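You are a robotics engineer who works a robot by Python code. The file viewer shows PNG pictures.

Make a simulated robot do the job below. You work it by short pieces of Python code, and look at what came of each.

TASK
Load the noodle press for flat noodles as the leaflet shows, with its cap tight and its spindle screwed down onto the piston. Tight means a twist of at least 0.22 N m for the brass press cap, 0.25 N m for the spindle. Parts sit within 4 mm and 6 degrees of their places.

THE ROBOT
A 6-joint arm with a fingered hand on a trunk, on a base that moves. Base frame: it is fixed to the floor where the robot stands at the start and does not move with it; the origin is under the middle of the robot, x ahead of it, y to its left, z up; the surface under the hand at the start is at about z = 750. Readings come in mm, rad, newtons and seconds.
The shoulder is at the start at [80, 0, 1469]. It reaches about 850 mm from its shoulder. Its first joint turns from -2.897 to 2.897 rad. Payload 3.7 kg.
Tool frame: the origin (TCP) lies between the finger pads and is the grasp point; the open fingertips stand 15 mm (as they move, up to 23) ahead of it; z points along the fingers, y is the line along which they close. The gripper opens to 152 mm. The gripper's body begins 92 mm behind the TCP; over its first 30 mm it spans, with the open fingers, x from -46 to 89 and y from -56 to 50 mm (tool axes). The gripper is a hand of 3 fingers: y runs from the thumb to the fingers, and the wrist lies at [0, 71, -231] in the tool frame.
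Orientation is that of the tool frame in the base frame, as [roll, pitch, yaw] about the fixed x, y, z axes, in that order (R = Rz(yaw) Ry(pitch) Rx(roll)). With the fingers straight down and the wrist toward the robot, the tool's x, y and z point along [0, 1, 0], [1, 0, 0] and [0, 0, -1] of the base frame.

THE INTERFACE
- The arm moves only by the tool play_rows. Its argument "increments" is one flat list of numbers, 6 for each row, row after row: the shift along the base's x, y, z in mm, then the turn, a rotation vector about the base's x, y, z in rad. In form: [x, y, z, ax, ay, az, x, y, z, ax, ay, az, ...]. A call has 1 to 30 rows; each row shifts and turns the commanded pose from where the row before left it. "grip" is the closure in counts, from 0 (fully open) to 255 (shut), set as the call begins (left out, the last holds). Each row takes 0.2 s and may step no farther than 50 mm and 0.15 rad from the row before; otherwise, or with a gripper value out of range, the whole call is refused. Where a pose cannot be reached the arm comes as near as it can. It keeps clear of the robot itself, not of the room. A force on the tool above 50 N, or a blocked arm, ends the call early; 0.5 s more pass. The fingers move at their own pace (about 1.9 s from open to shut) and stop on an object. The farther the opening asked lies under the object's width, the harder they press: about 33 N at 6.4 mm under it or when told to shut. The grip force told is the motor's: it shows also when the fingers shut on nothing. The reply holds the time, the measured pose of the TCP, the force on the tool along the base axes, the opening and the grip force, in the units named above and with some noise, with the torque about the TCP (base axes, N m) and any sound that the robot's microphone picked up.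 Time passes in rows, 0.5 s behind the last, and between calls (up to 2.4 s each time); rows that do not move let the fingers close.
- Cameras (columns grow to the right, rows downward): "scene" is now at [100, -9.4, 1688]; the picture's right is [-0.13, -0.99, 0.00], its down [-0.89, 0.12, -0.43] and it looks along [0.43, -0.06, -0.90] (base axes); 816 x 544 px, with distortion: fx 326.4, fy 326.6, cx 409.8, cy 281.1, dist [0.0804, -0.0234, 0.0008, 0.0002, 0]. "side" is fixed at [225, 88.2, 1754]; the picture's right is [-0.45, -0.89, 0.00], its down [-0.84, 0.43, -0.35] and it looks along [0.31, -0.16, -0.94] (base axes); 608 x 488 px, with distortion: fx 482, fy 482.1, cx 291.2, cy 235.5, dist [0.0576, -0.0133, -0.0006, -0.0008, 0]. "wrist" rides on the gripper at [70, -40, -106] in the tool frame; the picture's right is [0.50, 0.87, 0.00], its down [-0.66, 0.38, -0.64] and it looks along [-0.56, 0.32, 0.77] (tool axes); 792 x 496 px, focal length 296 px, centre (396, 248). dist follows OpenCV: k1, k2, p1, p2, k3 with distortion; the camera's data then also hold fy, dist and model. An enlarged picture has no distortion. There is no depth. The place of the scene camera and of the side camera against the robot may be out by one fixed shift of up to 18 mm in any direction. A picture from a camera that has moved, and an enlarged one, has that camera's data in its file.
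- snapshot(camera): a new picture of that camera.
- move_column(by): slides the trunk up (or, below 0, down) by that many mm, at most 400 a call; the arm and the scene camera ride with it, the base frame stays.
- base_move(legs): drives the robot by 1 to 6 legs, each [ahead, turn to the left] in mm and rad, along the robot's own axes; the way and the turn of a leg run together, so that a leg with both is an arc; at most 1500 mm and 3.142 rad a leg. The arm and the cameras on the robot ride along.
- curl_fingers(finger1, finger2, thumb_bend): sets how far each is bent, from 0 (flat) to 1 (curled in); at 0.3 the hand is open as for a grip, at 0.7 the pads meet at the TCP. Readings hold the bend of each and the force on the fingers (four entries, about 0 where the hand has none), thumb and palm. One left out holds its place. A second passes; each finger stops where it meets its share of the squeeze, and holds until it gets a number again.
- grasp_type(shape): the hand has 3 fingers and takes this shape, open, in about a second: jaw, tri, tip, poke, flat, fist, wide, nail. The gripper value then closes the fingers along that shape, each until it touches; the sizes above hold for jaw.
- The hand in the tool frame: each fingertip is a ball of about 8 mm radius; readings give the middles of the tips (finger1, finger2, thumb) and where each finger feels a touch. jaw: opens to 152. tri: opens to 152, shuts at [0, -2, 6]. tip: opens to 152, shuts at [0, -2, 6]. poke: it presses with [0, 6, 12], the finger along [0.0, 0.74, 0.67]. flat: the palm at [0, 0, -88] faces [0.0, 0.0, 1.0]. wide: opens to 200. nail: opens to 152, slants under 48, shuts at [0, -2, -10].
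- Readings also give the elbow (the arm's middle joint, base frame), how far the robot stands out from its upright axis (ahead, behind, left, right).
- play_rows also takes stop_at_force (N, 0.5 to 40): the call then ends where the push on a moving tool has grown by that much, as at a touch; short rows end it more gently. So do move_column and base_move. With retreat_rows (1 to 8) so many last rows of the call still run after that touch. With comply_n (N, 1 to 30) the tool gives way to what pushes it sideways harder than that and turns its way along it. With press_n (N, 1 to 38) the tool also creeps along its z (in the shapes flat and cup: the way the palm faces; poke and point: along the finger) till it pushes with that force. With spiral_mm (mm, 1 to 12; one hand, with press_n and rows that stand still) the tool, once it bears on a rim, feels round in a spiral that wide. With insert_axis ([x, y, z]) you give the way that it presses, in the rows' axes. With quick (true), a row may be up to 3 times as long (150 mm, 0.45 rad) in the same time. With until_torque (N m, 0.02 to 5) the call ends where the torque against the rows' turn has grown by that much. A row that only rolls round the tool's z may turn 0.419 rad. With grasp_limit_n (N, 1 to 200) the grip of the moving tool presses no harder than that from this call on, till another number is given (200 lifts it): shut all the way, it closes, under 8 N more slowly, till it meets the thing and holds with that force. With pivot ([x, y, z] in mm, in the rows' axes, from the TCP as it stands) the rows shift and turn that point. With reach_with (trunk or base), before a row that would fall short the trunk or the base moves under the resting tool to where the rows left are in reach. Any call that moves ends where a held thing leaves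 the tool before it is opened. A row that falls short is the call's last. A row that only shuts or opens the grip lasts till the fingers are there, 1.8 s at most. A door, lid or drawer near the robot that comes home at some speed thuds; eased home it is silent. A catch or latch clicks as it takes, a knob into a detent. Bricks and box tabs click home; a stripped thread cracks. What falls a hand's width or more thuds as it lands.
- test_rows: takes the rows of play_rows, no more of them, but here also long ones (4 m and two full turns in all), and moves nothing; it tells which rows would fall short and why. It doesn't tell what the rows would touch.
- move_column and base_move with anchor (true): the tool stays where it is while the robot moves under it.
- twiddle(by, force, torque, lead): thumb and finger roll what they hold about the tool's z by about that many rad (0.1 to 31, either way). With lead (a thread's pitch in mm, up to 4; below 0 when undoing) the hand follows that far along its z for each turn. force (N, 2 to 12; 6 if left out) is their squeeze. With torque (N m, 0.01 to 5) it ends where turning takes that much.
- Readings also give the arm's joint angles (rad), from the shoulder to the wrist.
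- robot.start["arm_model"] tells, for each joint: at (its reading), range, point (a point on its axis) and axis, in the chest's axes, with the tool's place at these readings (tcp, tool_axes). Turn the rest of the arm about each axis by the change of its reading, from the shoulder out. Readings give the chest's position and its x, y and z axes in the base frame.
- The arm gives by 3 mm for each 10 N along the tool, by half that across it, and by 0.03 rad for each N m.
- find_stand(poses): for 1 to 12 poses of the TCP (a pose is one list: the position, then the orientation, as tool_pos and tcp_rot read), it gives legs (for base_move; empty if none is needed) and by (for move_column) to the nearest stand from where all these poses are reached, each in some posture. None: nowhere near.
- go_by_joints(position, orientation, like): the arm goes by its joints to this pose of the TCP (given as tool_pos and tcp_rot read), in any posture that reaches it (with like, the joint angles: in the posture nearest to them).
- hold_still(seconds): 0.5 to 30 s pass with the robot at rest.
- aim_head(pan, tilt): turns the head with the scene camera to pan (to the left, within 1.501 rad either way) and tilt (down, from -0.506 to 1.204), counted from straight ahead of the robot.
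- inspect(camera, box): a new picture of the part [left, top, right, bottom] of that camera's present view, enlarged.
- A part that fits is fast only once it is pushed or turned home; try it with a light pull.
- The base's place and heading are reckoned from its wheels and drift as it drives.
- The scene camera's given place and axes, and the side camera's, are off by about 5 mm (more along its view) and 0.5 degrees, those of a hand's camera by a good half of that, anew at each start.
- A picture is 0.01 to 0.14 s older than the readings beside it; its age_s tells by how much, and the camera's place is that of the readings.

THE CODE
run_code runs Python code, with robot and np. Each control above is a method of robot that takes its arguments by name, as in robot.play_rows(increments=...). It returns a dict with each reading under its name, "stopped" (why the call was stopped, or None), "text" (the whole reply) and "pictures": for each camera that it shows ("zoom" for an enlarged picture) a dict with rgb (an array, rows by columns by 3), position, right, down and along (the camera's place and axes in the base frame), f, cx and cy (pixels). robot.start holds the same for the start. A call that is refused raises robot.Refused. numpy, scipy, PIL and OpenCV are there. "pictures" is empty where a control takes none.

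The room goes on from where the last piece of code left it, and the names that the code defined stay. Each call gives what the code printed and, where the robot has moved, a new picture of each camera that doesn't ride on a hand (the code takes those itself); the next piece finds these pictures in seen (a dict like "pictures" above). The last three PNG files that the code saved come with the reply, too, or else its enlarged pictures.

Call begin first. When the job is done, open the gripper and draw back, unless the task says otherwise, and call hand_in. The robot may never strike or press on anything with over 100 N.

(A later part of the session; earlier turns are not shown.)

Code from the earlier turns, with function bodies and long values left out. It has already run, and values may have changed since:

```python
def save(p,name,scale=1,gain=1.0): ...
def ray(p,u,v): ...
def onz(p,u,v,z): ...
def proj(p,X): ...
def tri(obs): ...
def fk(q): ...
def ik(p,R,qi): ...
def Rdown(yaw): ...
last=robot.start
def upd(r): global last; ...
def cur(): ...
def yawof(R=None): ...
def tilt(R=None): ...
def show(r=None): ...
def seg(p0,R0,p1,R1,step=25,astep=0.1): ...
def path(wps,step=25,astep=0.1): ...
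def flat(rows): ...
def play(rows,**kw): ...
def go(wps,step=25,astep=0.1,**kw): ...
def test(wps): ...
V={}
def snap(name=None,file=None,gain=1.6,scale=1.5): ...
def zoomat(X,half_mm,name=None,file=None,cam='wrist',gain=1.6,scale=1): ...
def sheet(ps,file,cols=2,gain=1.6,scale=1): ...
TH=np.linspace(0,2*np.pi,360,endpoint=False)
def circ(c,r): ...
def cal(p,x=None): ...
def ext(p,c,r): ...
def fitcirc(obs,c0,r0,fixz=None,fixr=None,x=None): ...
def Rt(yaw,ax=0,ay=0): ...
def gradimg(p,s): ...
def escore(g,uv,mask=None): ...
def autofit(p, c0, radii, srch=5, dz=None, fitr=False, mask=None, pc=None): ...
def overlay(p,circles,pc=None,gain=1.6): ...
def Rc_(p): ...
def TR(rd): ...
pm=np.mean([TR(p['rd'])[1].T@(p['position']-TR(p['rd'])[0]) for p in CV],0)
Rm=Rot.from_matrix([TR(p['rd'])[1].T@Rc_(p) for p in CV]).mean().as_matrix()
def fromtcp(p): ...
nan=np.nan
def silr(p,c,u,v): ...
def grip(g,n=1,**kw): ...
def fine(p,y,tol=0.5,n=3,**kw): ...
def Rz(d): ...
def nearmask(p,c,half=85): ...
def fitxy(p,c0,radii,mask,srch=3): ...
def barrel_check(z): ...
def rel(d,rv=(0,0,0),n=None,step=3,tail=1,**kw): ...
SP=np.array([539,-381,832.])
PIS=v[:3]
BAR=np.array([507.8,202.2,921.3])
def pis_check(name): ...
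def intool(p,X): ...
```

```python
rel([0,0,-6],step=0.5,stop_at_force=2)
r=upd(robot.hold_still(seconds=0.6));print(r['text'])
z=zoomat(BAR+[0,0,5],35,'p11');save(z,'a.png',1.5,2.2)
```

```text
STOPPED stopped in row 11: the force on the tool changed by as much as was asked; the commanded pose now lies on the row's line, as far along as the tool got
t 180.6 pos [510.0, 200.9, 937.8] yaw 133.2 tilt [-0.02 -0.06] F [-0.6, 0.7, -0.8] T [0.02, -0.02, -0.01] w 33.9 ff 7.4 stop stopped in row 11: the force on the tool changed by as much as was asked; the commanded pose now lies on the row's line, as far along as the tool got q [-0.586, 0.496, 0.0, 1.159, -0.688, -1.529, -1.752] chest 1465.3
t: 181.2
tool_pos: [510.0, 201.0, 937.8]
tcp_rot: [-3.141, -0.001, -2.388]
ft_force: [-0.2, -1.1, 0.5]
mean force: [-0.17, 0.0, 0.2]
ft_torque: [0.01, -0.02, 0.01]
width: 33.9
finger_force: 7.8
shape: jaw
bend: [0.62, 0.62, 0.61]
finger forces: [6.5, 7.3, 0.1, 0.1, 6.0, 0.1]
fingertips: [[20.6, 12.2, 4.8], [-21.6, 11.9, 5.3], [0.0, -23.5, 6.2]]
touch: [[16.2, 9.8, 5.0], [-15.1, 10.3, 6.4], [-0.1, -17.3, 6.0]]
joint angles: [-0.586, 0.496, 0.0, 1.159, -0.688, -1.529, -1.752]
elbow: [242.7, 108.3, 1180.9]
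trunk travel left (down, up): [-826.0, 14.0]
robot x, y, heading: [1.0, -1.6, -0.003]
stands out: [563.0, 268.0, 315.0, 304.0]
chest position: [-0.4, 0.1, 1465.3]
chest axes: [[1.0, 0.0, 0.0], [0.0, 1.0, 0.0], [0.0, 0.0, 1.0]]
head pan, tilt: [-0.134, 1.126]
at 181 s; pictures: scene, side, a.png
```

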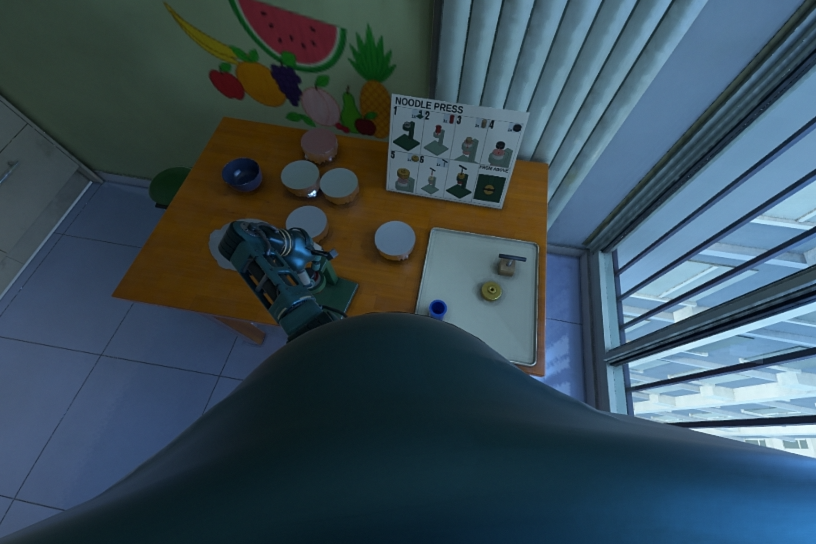

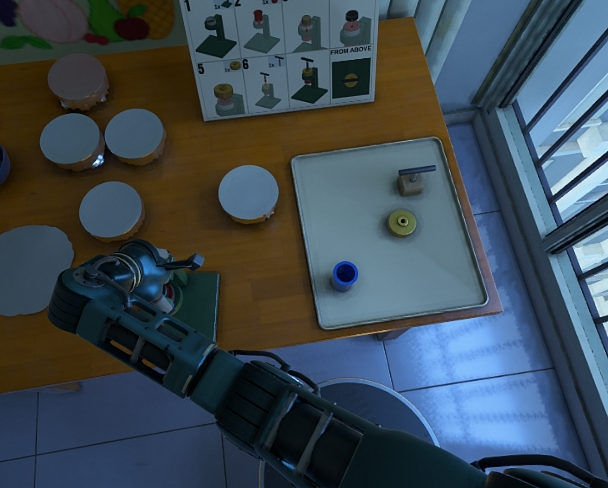

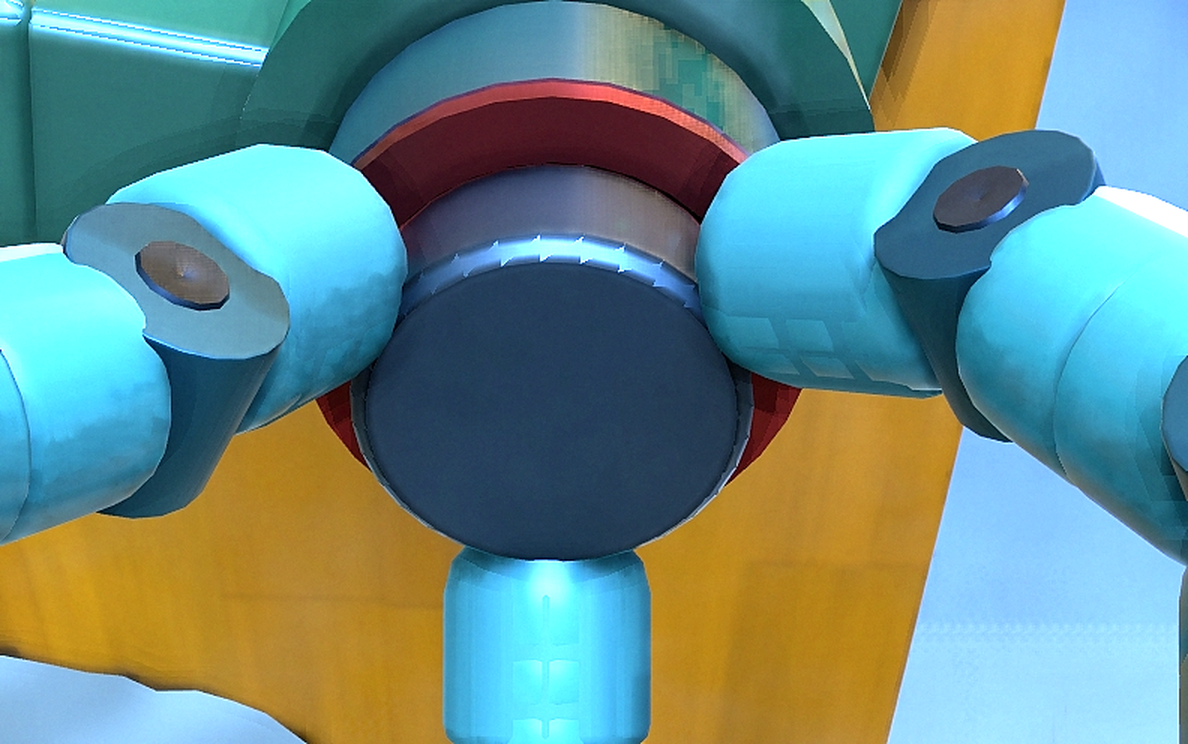

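```python
for g in (186,150):
    r=grip(g,2);print(g,r['width'],r['ft_force'],[l for l in r['text'].split('\n') if 'sound' in l or 'hear' in l])
rel([0,0,22],step=5)
z=zoomat(BAR-[0,0,2],35,'p12');save(z,'a.png',1.5,2.4)
```

```text
186 42.4 [0.3, -0.1, -0.1] []
150 63.6 [-0.7, -0.4, -0.6] []
t 184.9 pos [509.1, 202.1, 959.0] yaw 133.2 tilt [ 0.06 -0.15] F [-0.3, 0.5, 0.8] T [0.0, -0.03, -0.01] w 63.6 ff 0.0 stop None q [-0.588, 0.494, 0.0, 1.241, -0.688, -1.592, -1.803] chest 1465.3
at 185 s; pictures: scene, side, a.png
```

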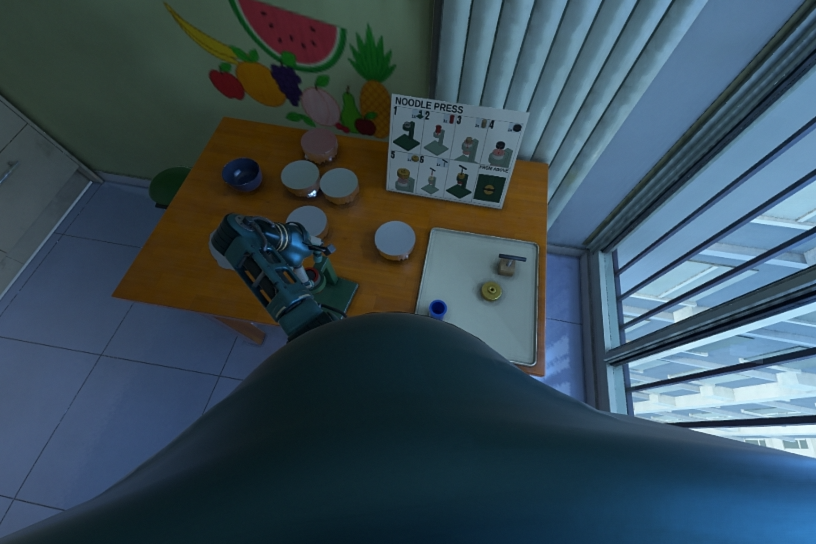

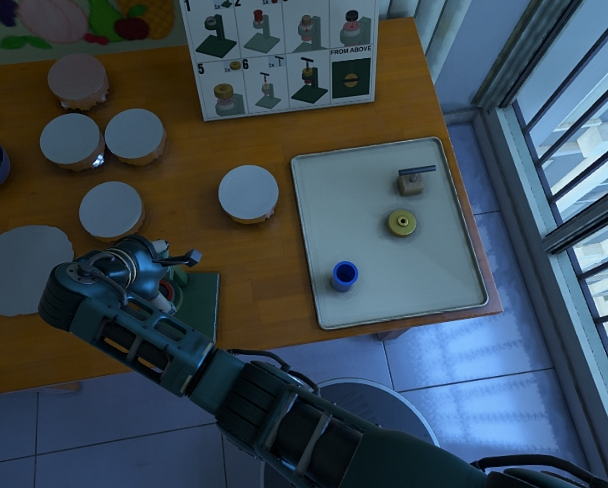

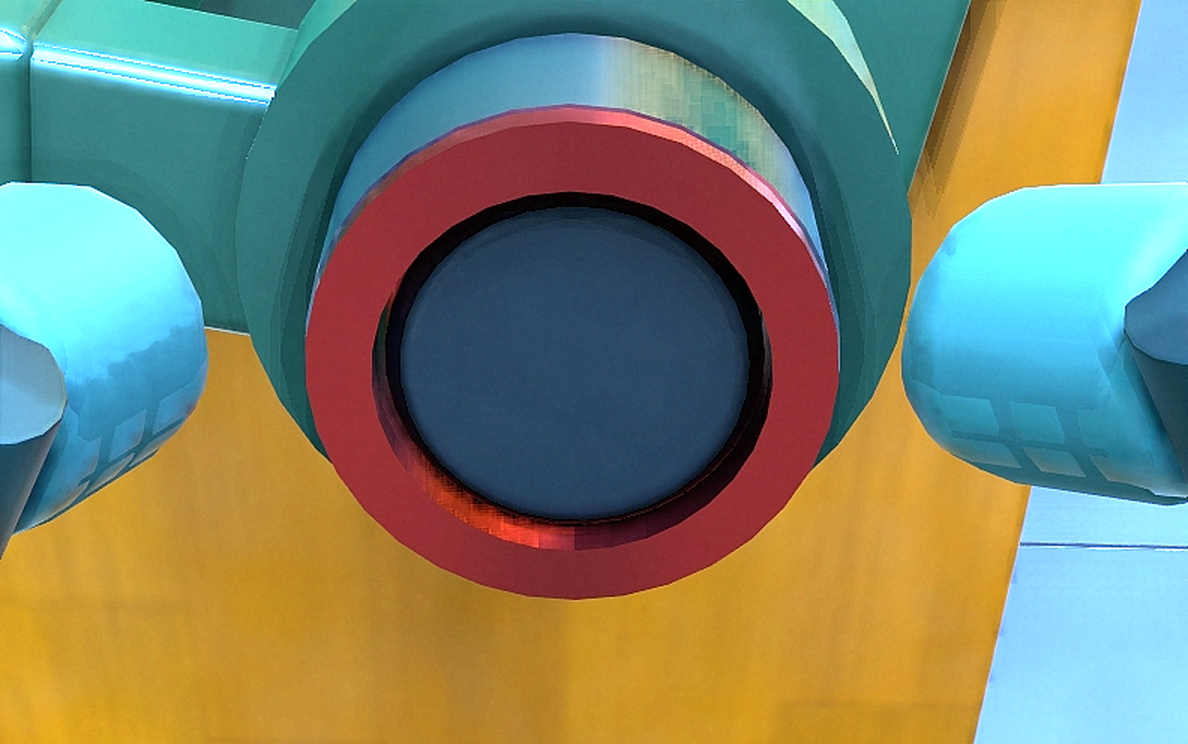

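```python
z=V['p12'];c,s=autofit(z,BAR,[(25.1,0),(18.9,0)],srch=3);print(c,s)
print([(dz,(ext(cal(z),c-[0,0,dz],16.4)*1.5).round(0)) for dz in (1,2,3,4,5,6)])
print('neck foot',[(dz,(ext(cal(z),c-[0,0,dz],25.4)*1.5).round(0)[2]) for dz in (16,18,20,22,24)])
go([((500,160,960),175)],step=15);upd(robot.hold_still(seconds=0.5))
z=zoomat(BAR-[0,0,15],50,'p13');c,s=autofit(z,BAR,[(25.1,0),(18.9,0)],srch=3);print(c,s)
save(overlay(z,[(c,25.1),(c-[0,0,3.5],16.4),(c-[0,0,21],25.4),(c-[0,0,21],35)],gain=2.2),'a.png',1.5)
```

```text
[507.592 203.47  921.128] 7.4725010587943475
[(1, array([399., 745., 214., 523.])), (2, array([399., 744., 209., 518.])), (3, array([400., 743., 205., 512.])), (4, array([401., 742., 200., 507.])), (5, array([402., 742., 195., 501.])), (6, array([403., 741., 191., 496.]))]
neck foot [(16, np.float64(52.0)), (18, np.float64(45.0)), (20, np.float64(37.0)), (22, np.float64(30.0)), (24, np.float64(23.0))]
t 186.9 pos [499.3, 158.8, 960.7] yaw 175.4 tilt [-0.03  0.  ] F [0.5, -0.1, 0.1] T [-0.02, 0.0, -0.01] w 63.6 ff 0.1 stop None q [-0.44, 0.274, 0.0, 1.599, -0.344, -1.264, -2.62] chest 1465.3
[508.771 202.574 921.796] 7.799562105846008
at 187 s; pictures: scene, side, a.png
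```

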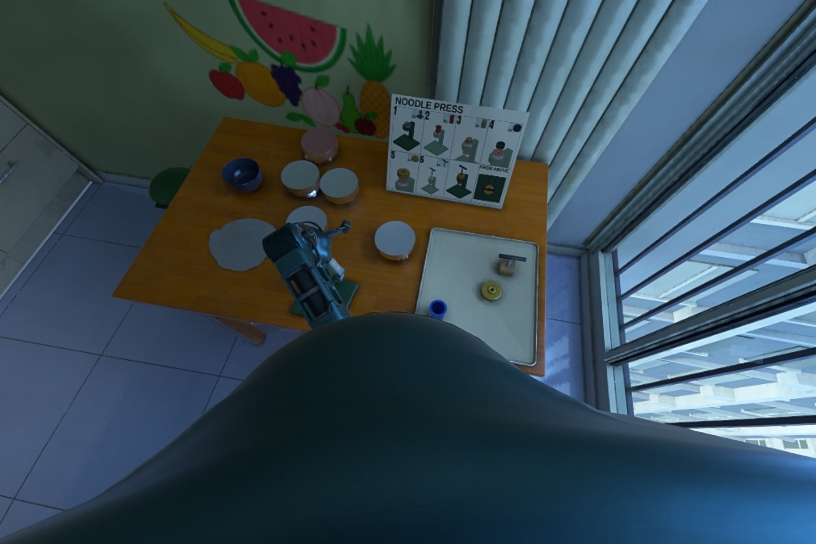

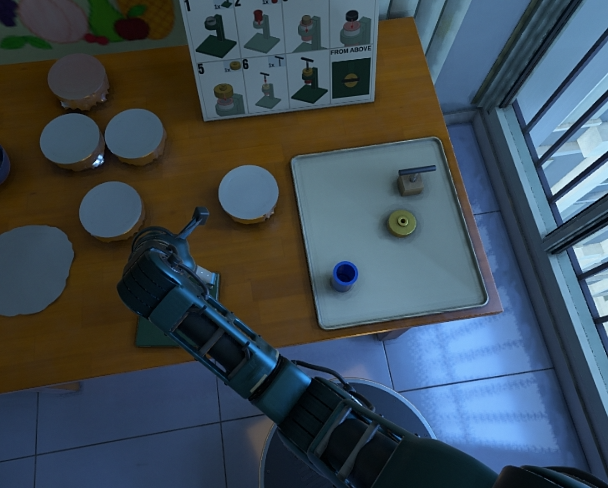

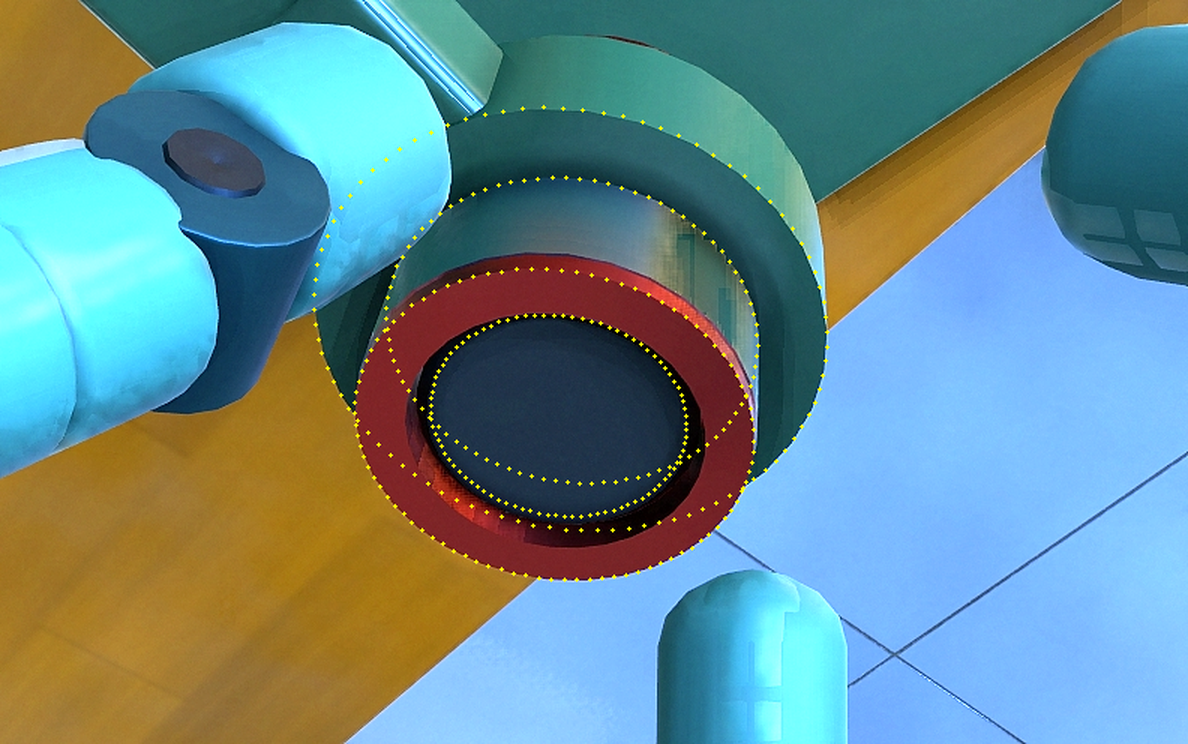

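```python
grip(100,1)
go([((490,130,1010),140)],step=25)
go([((480,-50,1030),115),((490,-400,1040),85)],step=35)
show(upd(robot.move_column(by=-150)))
upd(robot.hold_still(seconds=0.5))
zoomat(SP-[0,0,30],75,'sp1')
go([((540,-430,885),110)]);upd(robot.hold_still(seconds=0.5))
zoomat(SP-[0,0,30],75,'sp2')
sheet([V['sp1'],V['sp2']],'a.png',gain=1.5,cols=1,scale=1.4)
```

```text
t 190.1 pos [489.5, 129.6, 1010.0] yaw 140.1 tilt [ 0.44 -0.07] F [0.1, -0.2, -0.6] T [-0.02, 0.0, -0.02] w 91.0 ff 0.0 stop None q [-0.459, 0.333, 0.0, 1.702, -0.637, -1.681, -2.171] chest 1465.3
t 194.0 pos [489.1, -400.4, 1039.5] yaw 85.1 tilt [0.15 0.37] F [-0.4, -0.3, -0.2] T [-0.01, -0.02, 0.01] w 91.1 ff 0.1 stop None q [0.674, 0.792, 0.0, 0.984, -0.571, -1.381, -2.162] chest 1465.3
t 196.4 pos [489.6, -400.7, 888.2] yaw 84.9 tilt [-0.01  0.5 ] F [0.3, 0.0, 0.6] T [0.0, -0.01, 0.04] w 91.1 ff 0.1 stop None q [0.672, 0.796, 0.0, 0.976, -0.572, -1.379, -2.157] chest 1316.4
t 198.4 pos [540.2, -429.2, 885.4] yaw 110.1 tilt [-0.4   0.26] F [0.5, 0.3, 0.3] T [0.02, -0.01, 0.0] w 91.1 ff 0.1 stop None q [0.693, 1.012, 0.0, 0.511, -0.41, -0.942, -2.473] chest 1316.4
at 199 s; pictures: scene, side, a.png
```

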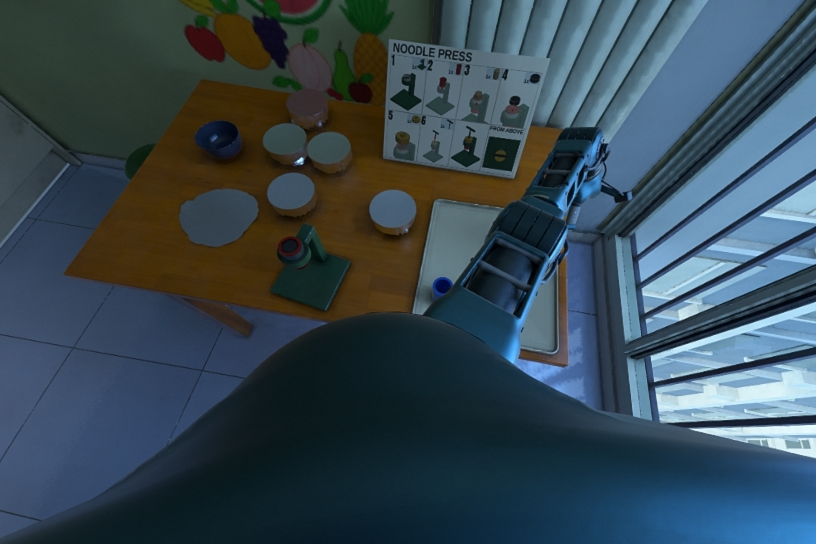

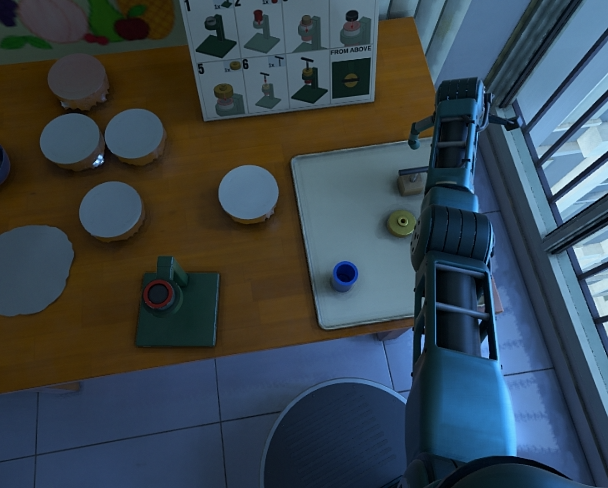

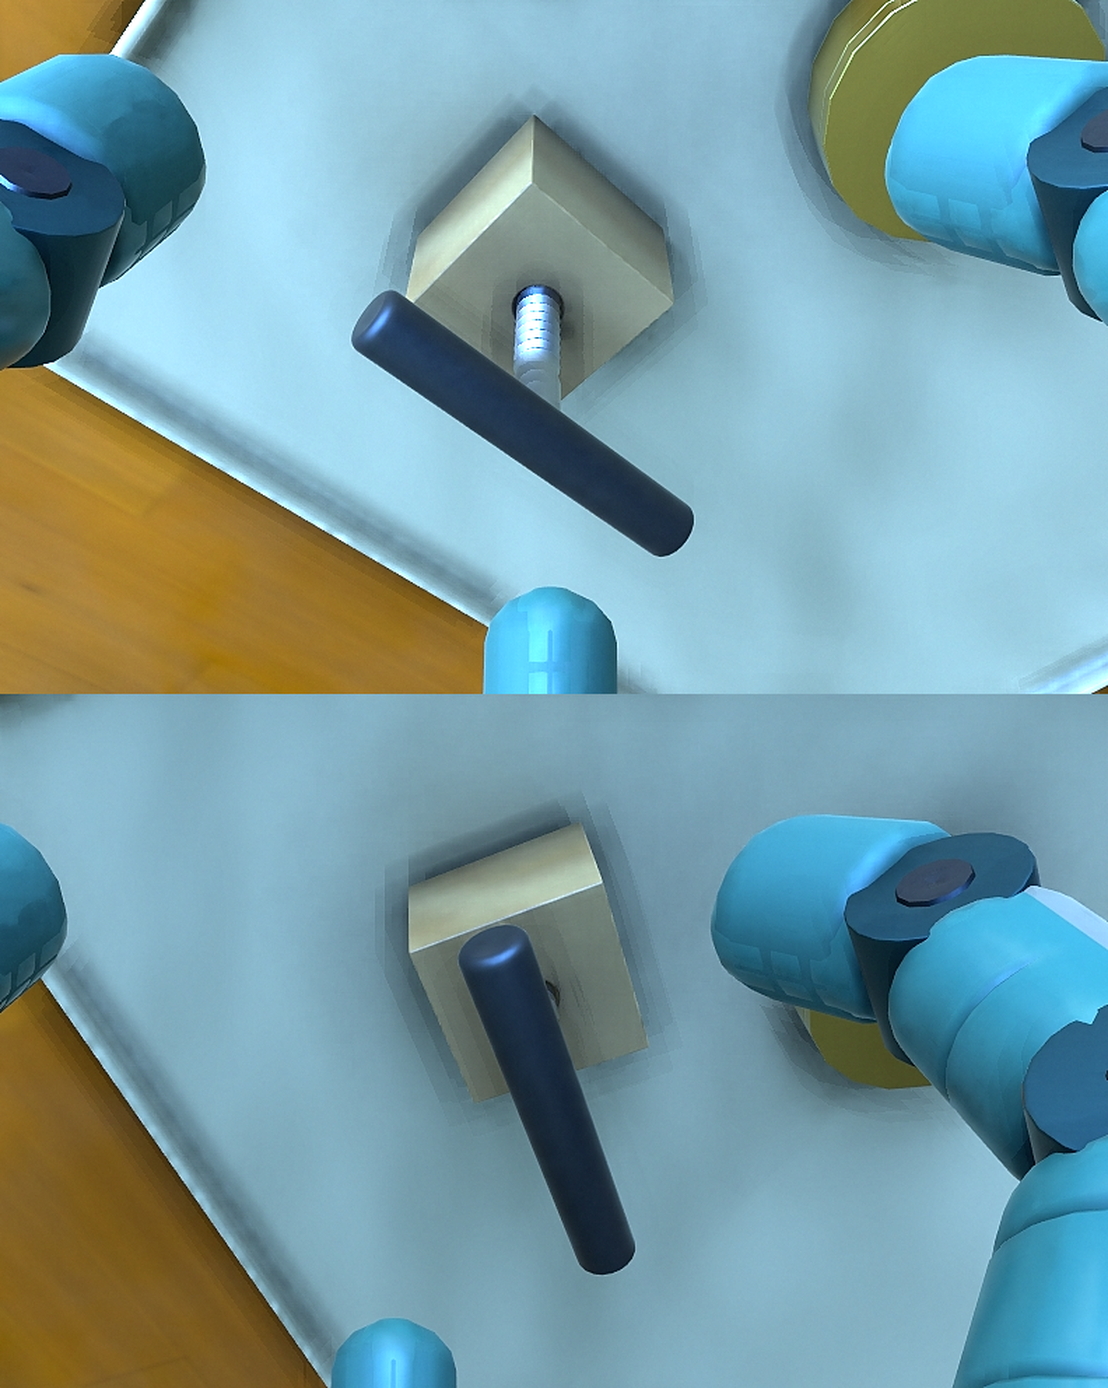

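```python
a,b=cal(V['sp1']),cal(V['sp2'])
e1=tri([(a,373/1.4,318/1.4),(b,493/1.4,948/1.4-496)]);e2=tri([(a,672/1.4,530/1.4),(b,606/1.4,1252/1.4-496)])
print(e1,e2,np.linalg.norm(e1[0]-e2[0]),(e1[0]+e2[0])/2,np.degrees(np.arctan2(*(e2[0]-e1[0])[[1,0]])))
print('block corner',tri([(a,534/1.4,184/1.4),(b,602/1.4,882/1.4-496)]),tri([(a,673/1.4,301/1.4),(b,648/1.4,1046/1.4-496)]))
CAP=np.array([463.5,-315.3,775.5])
go([((CAP[0],CAP[1],880),95)])
go([((CAP[0],CAP[1],812),95)],step=10,stop_at_force=5);upd(robot.hold_still(seconds=0.5))
z=zoomat(CAP,45,'c3');c,s=autofit(z,CAP,[(29.2,0),(10.75,8.3)],srch=3);print(c,s)
save(overlay(z,[(c,29.2),(c+[0,0,8.3],10.75),(c+[0,0,8.3],5.5),(c-[0,0,22],29.2)],gain=1.5),'a.png',1.5)
```

```text
(array([ 525.87 , -418.716,  834.171]), [0.08, 0.08]) (array([ 550.845, -345.152,  833.215]), [0.38, 0.38]) 77.69407815613368 [ 538.357 -381.934  833.693] 71.24705440659915
block corner (array([ 511.288, -394.936,  788.187]), [0.56, 0.56]) (array([ 524.811, -354.627,  788.189]), [0.09, 0.09])
t 200.5 pos [464.6, -313.1, 880.7] yaw 94.9 tilt [ 0.33 -0.52] F [0.3, -0.2, -0.6] T [0.03, 0.05, 0.03] w 91.1 ff 0.2 stop None q [0.569, 0.501, 0.0, 1.497, -0.541, -1.524, -2.332] chest 1316.4
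t 203.7 pos [460.7, -315.8, 812.7] yaw 95.4 tilt [-0.26  0.3 ] F [0.2, 0.2, -0.1] T [0.02, -0.01, 0.0] w 91.1 ff 0.0 stop None q [0.581, 0.471, 0.0, 1.288, -0.545, -1.325, -2.229] chest 1316.4
[ 462.223 -315.458  775.367] 6.7555493606119565
at 204 s; pictures: scene, side, a.png
```

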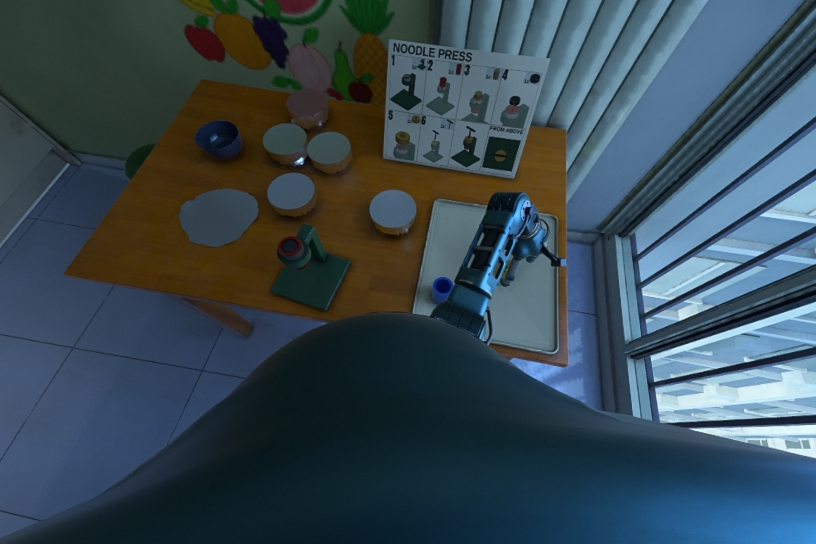

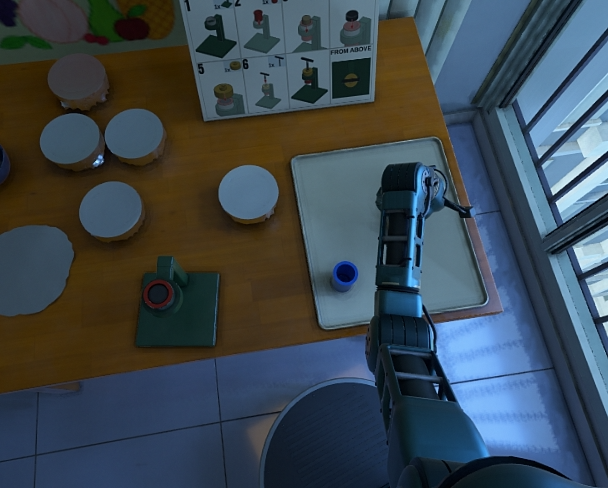

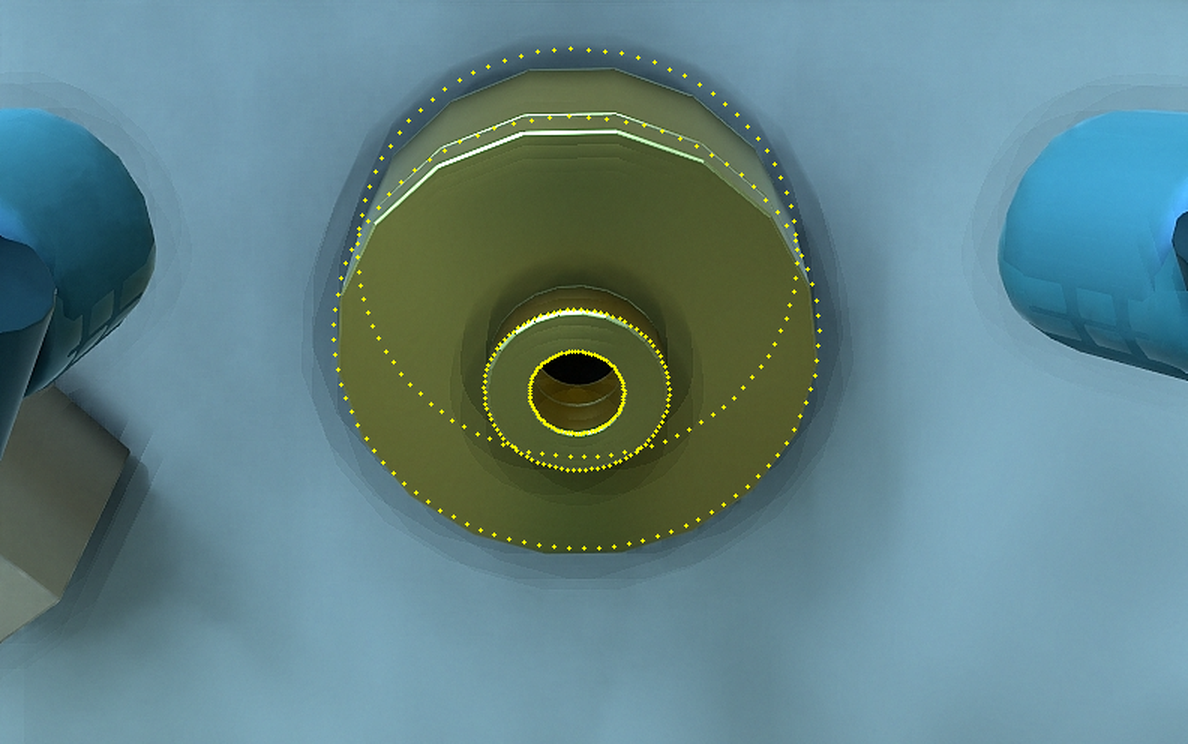

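```python
o=[(V['c1'],(199,524,574-496,nan)),(V['c2'],(988-792,1307-792,607-496,848-496)),(V['c3'],np.array([339,817,130,552])/1.5)]
v,res_=fitcirc(o,CAP,30);print('cap top',v,res_)
o=[(V['c1'],(nan,nan,694-496,nan)),(V['c2'],(1083-792,1203-792,713-496,804-496)),(V['c3'],np.array([485,670,310,470])/1.5)]
vb,res_=fitcirc(o,CAP,11);print('boss',vb,res_)
z=V['c3']
vb1,_=fitcirc(o[2:],vb[:3],vb[3],fixz=vb[2]);print(vb1)
for dz in (5,6,7,8,9): print(dz,ext(cal(z),vb1[:3]-[0,0,dz],vb1[3])[2]*1.5,ext(cal(z),vb1[:3]-[0,0,dz],28.6)*1.5)
for dz in (26,28,30,32): print(dz,ext(cal(z),vb1[:3]-[0,0,dz],28.4)*1.5)
```

```text
cap top [ 463.002 -314.817  776.561   28.906] [-0.424 -0.908 -0.144  0.914  0.766 -0.295 -0.442 -0.356  0.009  0.285  0.629]
boss [ 461.588 -316.007  785.631   10.561] [-0.551  0.281  0.258  0.231 -0.161 -0.208 -0.329  0.289  0.195]
[ 461.209 -315.941  785.631   10.601]
5 288.695397584758 [332.3   821.842 129.841 561.865]
6 284.578747904241 [333.544 820.695 126.248 557.161]
7 280.50337779353 [334.777 819.559 122.695 552.497]
8 276.46866945579296 [335.997 818.434 119.179 547.873]
9 272.4740173610671 [337.206 817.319 115.702 543.288]
26 [357.682 798.331  63.59  469.768]
28 [359.704 796.469  57.826 461.896]
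30 [361.691 794.64   52.173 454.147]
32 [363.644 792.842  46.627 446.518]
at 204 s; pictures: none, as the robot has not moved
```

```python
CAP=np.array([462,-315.6,778.5])
grip(130,1)
go([((CAP[0],CAP[1],790),95)],step=6,stop_at_force=4)
go([((CAP[0],CAP[1],774.5),95)],step=3,stop_at_force=4)
grip(150,2);r=grip(255,5,grasp_limit_n=15);print(r['text'])
pg,Rg=cur()
z=zoomat(CAP,45,'c4')
rel([0,0,20],step=4)
upd(robot.hold_still(seconds=1));print(last['text'])
z2=zoomat(CAP+[0,0,20],45,'c5')
for k,c0 in (('c4',CAP+[0,0,6]),('c5',CAP+[0,0,26])):
    c,s=autofit(V[k],c0,[(10.6,0),(5.4,0)],srch=3);print(c,intool(V[k],c),s)
sheet([z,z2],'a.png',gain=1.6)
```

```text
t 206.8 pos [463.5, -316.2, 789.6] yaw 95.2 tilt [0.21 0.23] F [0.1, 0.3, -0.1] T [-0.04, 0.0, 0.02] w 74.0 ff 0.1 stop None q [0.581, 0.469, 0.0, 1.206, -0.555, -1.246, -2.176] chest 1316.4
t 208.4 pos [462.4, -316.5, 773.0] yaw 95.0 tilt [ 0.27 -0.41] F [0.4, -0.1, 0.6] T [0.02, 0.05, -0.01] w 74.0 ff 0.1 stop None q [0.578, 0.468, 0.0, 1.147, -0.576, -1.196, -2.136] chest 1316.4
t: 211.2
tool_pos: [462.2, -316.2, 772.5]
tcp_rot: [-3.134, 0.004, -3.054]
ft_force: [-0.1, -0.2, 0.3]
mean force: [0.11, 0.18, -0.15]
ft_torque: [0.0, -0.04, -0.02]
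width: 56.0
finger_force: 14.7
shape: jaw
bend: [0.57, 0.56, 0.55]
finger forces: [13.0, 13.4, 0.1, 0.0, 12.6, 0.1]
fingertips: [[30.1, 16.8, 5.6], [-30.9, 18.1, 6.0], [-0.2, -35.3, 5.0]]
touch: [[25.0, 14.4, 5.3], [-26.5, 14.6, 6.0], [0.7, -29.4, 6.0]]
joint angles: [0.576, 0.466, 0.0, 1.147, -0.576, -1.194, -2.136]
elbow: [236.7, -101.9, 1025.7]
joints allow a turn about the tool's z of: [1.047, -0.698]
trunk travel left (down, up): [-676.0, 164.0]
robot x, y, heading: [1.0, -1.6, -0.003]
stands out: [529.0, 268.0, 304.0, 393.0]
chest position: [0.9, -0.6, 1316.4]
chest axes: [[1.0, 0.0, -0.0002], [0.0, 1.0, 0.0002], [0.0002, -0.0002, 1.0]]
head pan, tilt: [-0.134, 1.126]
t 212.7 pos [462.5, -315.6, 793.6] yaw 95.0 tilt [ 0.14 -0.31] F [-0.4, 0.1, -2.8] T [-0.03, -0.03, 0.01] w 56.0 ff 15.0 stop None q [0.578, 0.464, 0.0, 1.23, -0.56, -1.264, -2.182] chest 1316.4
t: 213.7
tool_pos: [462.7, -315.9, 793.8]
tcp_rot: [-3.134, 0.002, -3.054]
ft_force: [0.1, 1.1, -2.7]
mean force: [0.02, 0.03, -2.14]
ft_torque: [-0.05, 0.0, 0.02]
width: 56.0
finger_force: 15.2
shape: jaw
bend: [0.57, 0.56, 0.55]
finger forces: [13.0, 13.2, 0.0, 0.0, 12.5, 0.1]
fingertips: [[30.1, 16.8, 5.6], [-30.9, 18.1, 6.0], [-0.2, -35.3, 5.0]]
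touch: [[25.1, 13.4, 6.2], [-25.9, 15.1, 6.3], [0.5, -29.8, 4.6]]
joint angles: [0.578, 0.464, 0.0, 1.23, -0.56, -1.262, -2.182]
elbow: [236.3, -99.1, 1028.1]
trunk travel left (down, up): [-676.0, 164.0]
robot x, y, heading: [1.0, -1.6, -0.003]
stands out: [529.0, 268.0, 304.0, 393.0]
chest position: [1.0, -0.7, 1316.4]
chest axes: [[1.0, 0.0, -0.0002], [0.0, 1.0, 0.0002], [0.0002, -0.0002, 1.0]]
head pan, tilt: [-0.134, 1.126]
[ 461.031 -317.302  782.368] [ 0.658 -2.122 -8.87 ] 9.042720460879657
[ 461.494 -318.088  804.178] [ 0.791 -2.251 -8.981] 8.174719794734665
at 214 s; pictures: scene, side, a.png
```

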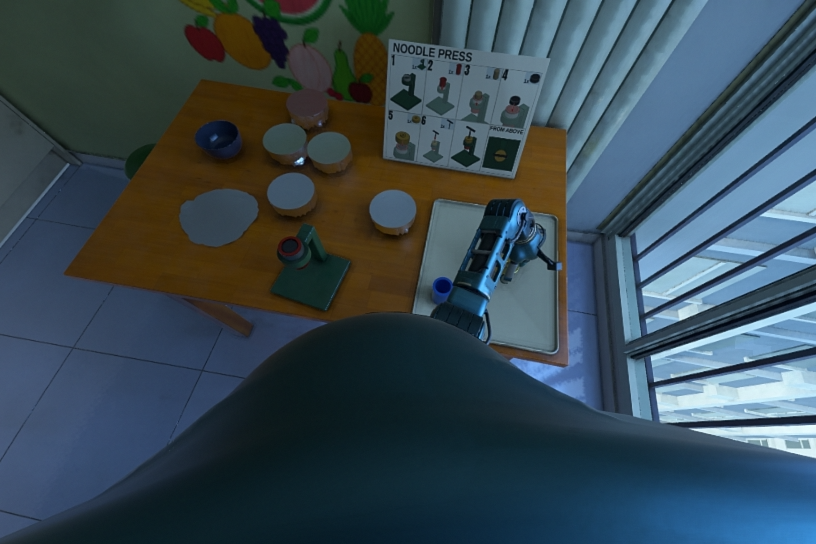

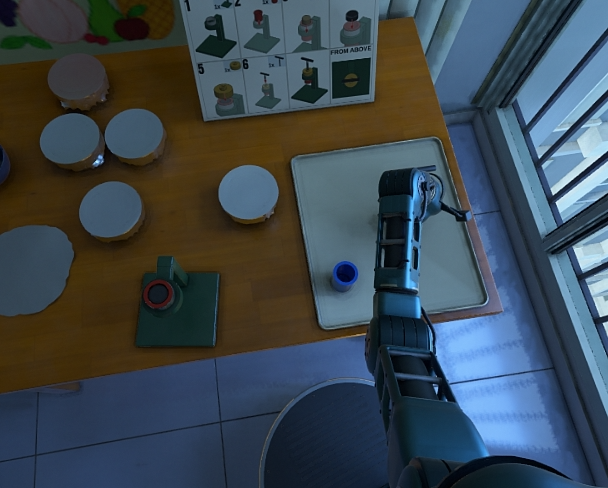

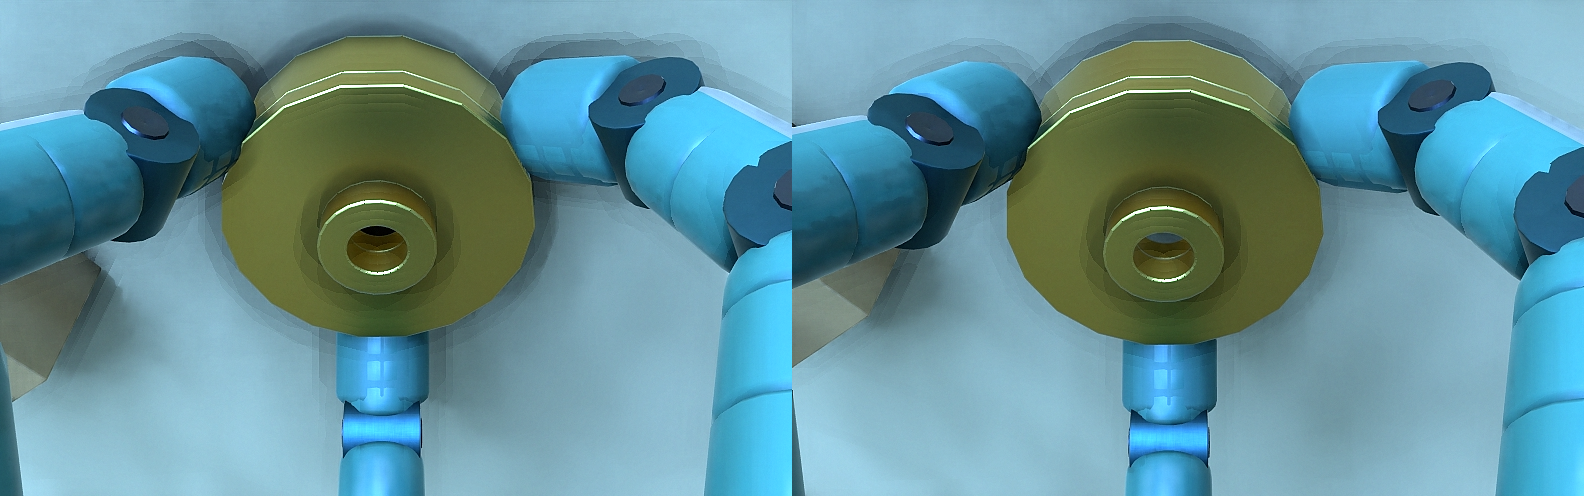

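```python
rel([-10,10,70],step=10,tail=0)
show(upd(robot.move_column(by=160)))
RC=Rz(93)@Rg
wps=[((480,-50,1010),Rz(30)@Rg),((BAR[0],BAR[1],990),Rz(75)@Rg),((BAR[0],BAR[1],975),RC)]
test(wps)
go(wps,step=30)
go([((BAR[0],BAR[1],948),RC)],step=6,stop_at_force=3)
upd(robot.hold_still(seconds=0.5))
def cap_check(name,file='a.png'):
    z=zoomat(BAR+[0,0,0],50,name);p,R=cur()
    g=BAR-[0,0,21]
    rg,s3=fitxy(z,g,[(35,0),(25.4,0)],nearmask(z,BAR,50),srch=3)
    print('ring',rg,s3,'in tool',intool(z,rg))
    save(overlay(z,[(rg,35),(rg,25.4),(rg+[0,0,21],25.1)],gain=2.0),file,1.5,1)
    return z,rg
z,rg=cap_check('c6')
```

```text
t 215.8 pos [453.6, -305.7, 865.1] yaw 95.0 tilt [ 0.27 -0.41] F [0.6, 0.4, -1.5] T [0.04, -0.01, 0.01] w 56.0 ff 15.0 stop None q [0.569, 0.45, 0.0, 1.527, -0.536, -1.506, -2.323] chest 1316.4
t 218.2 pos [453.6, -306.5, 1024.2] yaw 95.0 tilt [ 0.14 -0.31] F [-1.0, -0.2, -2.3] T [-0.04, 0.01, 0.03] w 56.0 ff 14.7 stop None q [0.571, 0.45, 0.0, 1.522, -0.536, -1.504, -2.323] chest 1476.6
every row is in reach
fingertips at the last pose, as now bent (base frame): [[495.0, 170.0, 969.0], [485.0, 230.0, 969.0], [542.0, 207.0, 971.0]]
t 223.1 pos [508.4, 202.2, 975.9] yaw -172.2 tilt [0.68 0.32] F [-1.2, -0.6, -0.9] T [-0.01, 0.0, -0.03] w 55.4 ff 15.0 stop None q [-0.496, 0.326, 0.0, 1.534, -0.244, -1.196, -2.77] chest 1476.6
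t 224.7 pos [507.6, 203.0, 946.4] yaw -171.7 tilt [0.56 0.37] F [0.3, 0.0, -1.8] T [0.0, 0.01, -0.01] w 55.4 ff 14.9 stop None q [-0.494, 0.316, 0.0, 1.443, -0.248, -1.094, -2.754] chest 1476.6
ring [507.604 202.97  900.3  ] 5.200861707975827 in tool [ 0.029 -1.074 46.398]
at 225 s; pictures: scene, side, a.png
```

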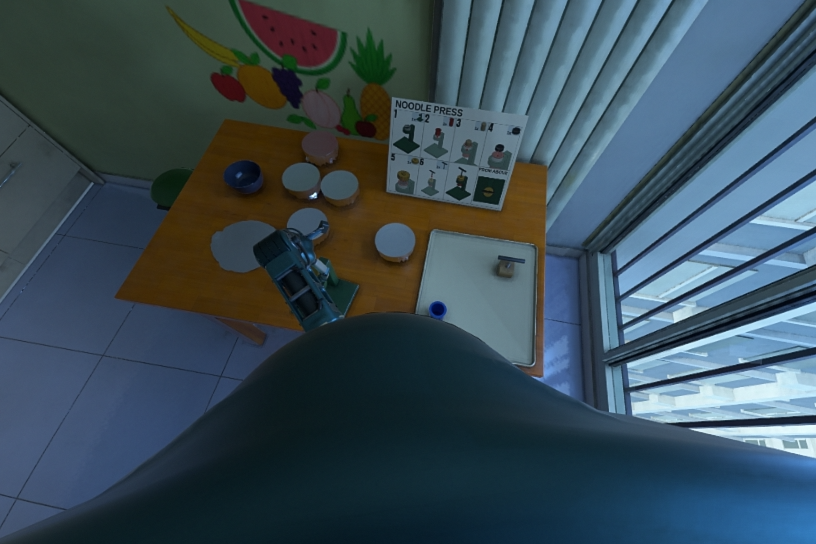

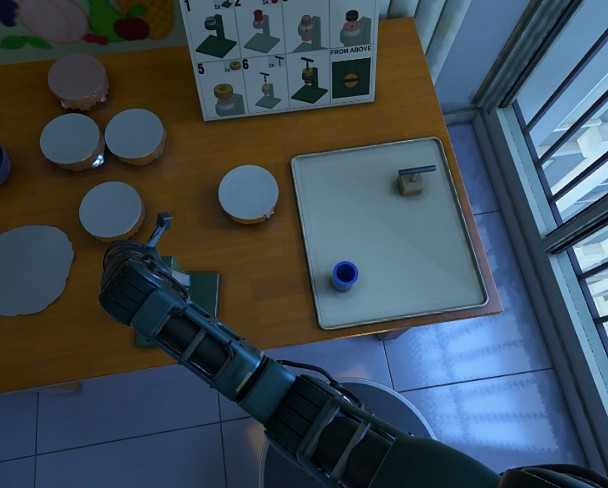

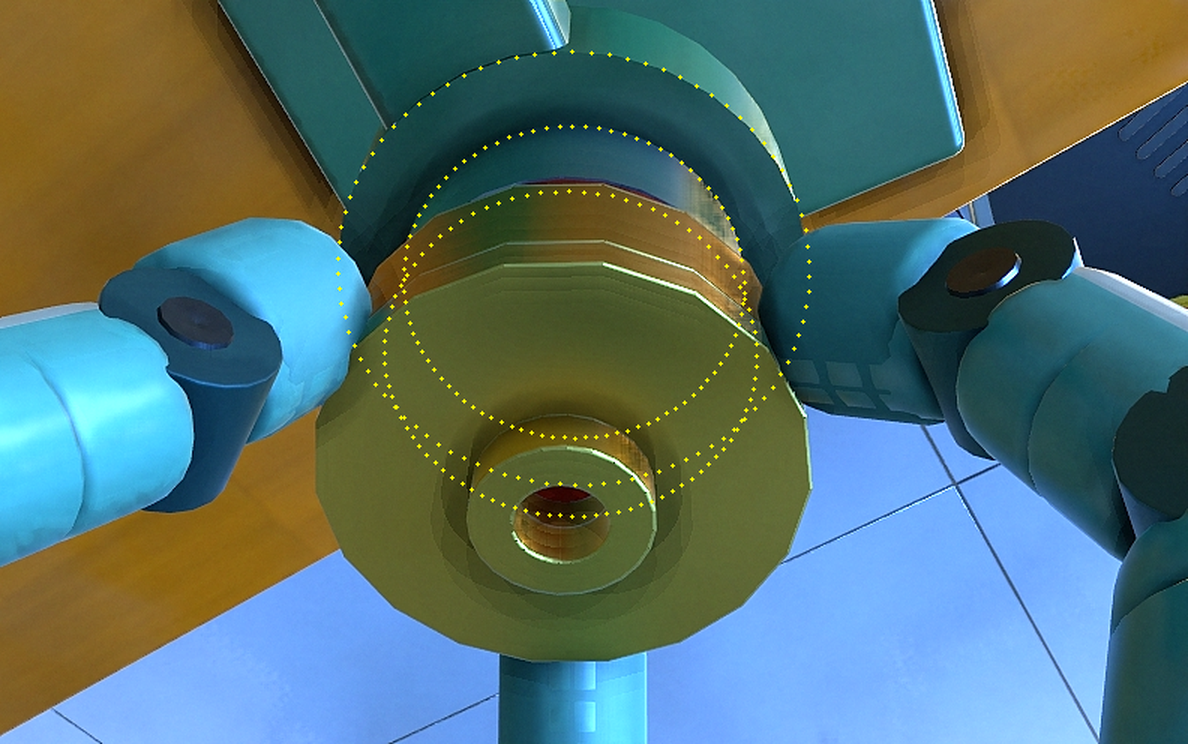

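```python
r=rel([0,0,-24],step=0.8,stop_at_force=4)
r=upd(robot.hold_still(seconds=0.8));print(r['text'])
z,rg=cap_check('c7')
```

```text
STOPPED stopped in row 11: the force on the tool changed by as much as was asked; the commanded pose now lies on the row's line, as far along as the tool got
t 227.9 pos [506.6, 202.7, 941.8] yaw -171.7 tilt [0.56 0.37] F [-0.6, -0.5, -0.5] T [-0.03, -0.06, -0.01] w 55.7 ff 14.8 stop stopped in row 11: the force on the tool changed by as much as was asked; the commanded pose now lies on the row's line, as far along as the tool got q [-0.494, 0.316, 0.0, 1.426, -0.251, -1.079, -2.749] chest 1476.6
t: 228.8
tool_pos: [506.7, 202.7, 941.8]
tcp_rot: [-3.133, 0.005, -1.426]
ft_force: [-0.1, -0.3, -0.2]
mean force: [-0.07, -0.11, -0.28]
ft_torque: [-0.02, 0.0, -0.02]
width: 55.7
finger_force: 14.8
shape: jaw
bend: [0.57, 0.56, 0.55]
finger forces: [13.8, 12.7, 0.0, 0.0, 12.9, 0.0]
fingertips: [[29.0, 16.6, 5.0], [-30.9, 18.1, 6.0], [-0.2, -35.3, 5.0]]
touch: [[25.2, 14.1, 6.1], [-26.1, 14.3, 6.1], [1.2, -29.6, 5.0]]
joint angles: [-0.494, 0.316, 0.0, 1.424, -0.251, -1.079, -2.749]
elbow: [202.3, 66.4, 1164.6]
trunk travel left (down, up): [-837.0, 3.0]
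robot x, y, heading: [1.0, -1.6, -0.003]
stands out: [583.0, 268.0, 304.0, 304.0]
chest position: [0.0, 1.1, 1476.6]
chest axes: [[1.0, 0.0, 0.0], [0.0, 1.0, -0.0001], [0.0, 0.0001, 1.0]]
head pan, tilt: [-0.134, 1.126]
ring [508.072 202.014 900.3  ] 5.056975057287858 in tool [ 0.286 -1.233 41.86 ]
at 229 s; pictures: scene, side, a.png
```

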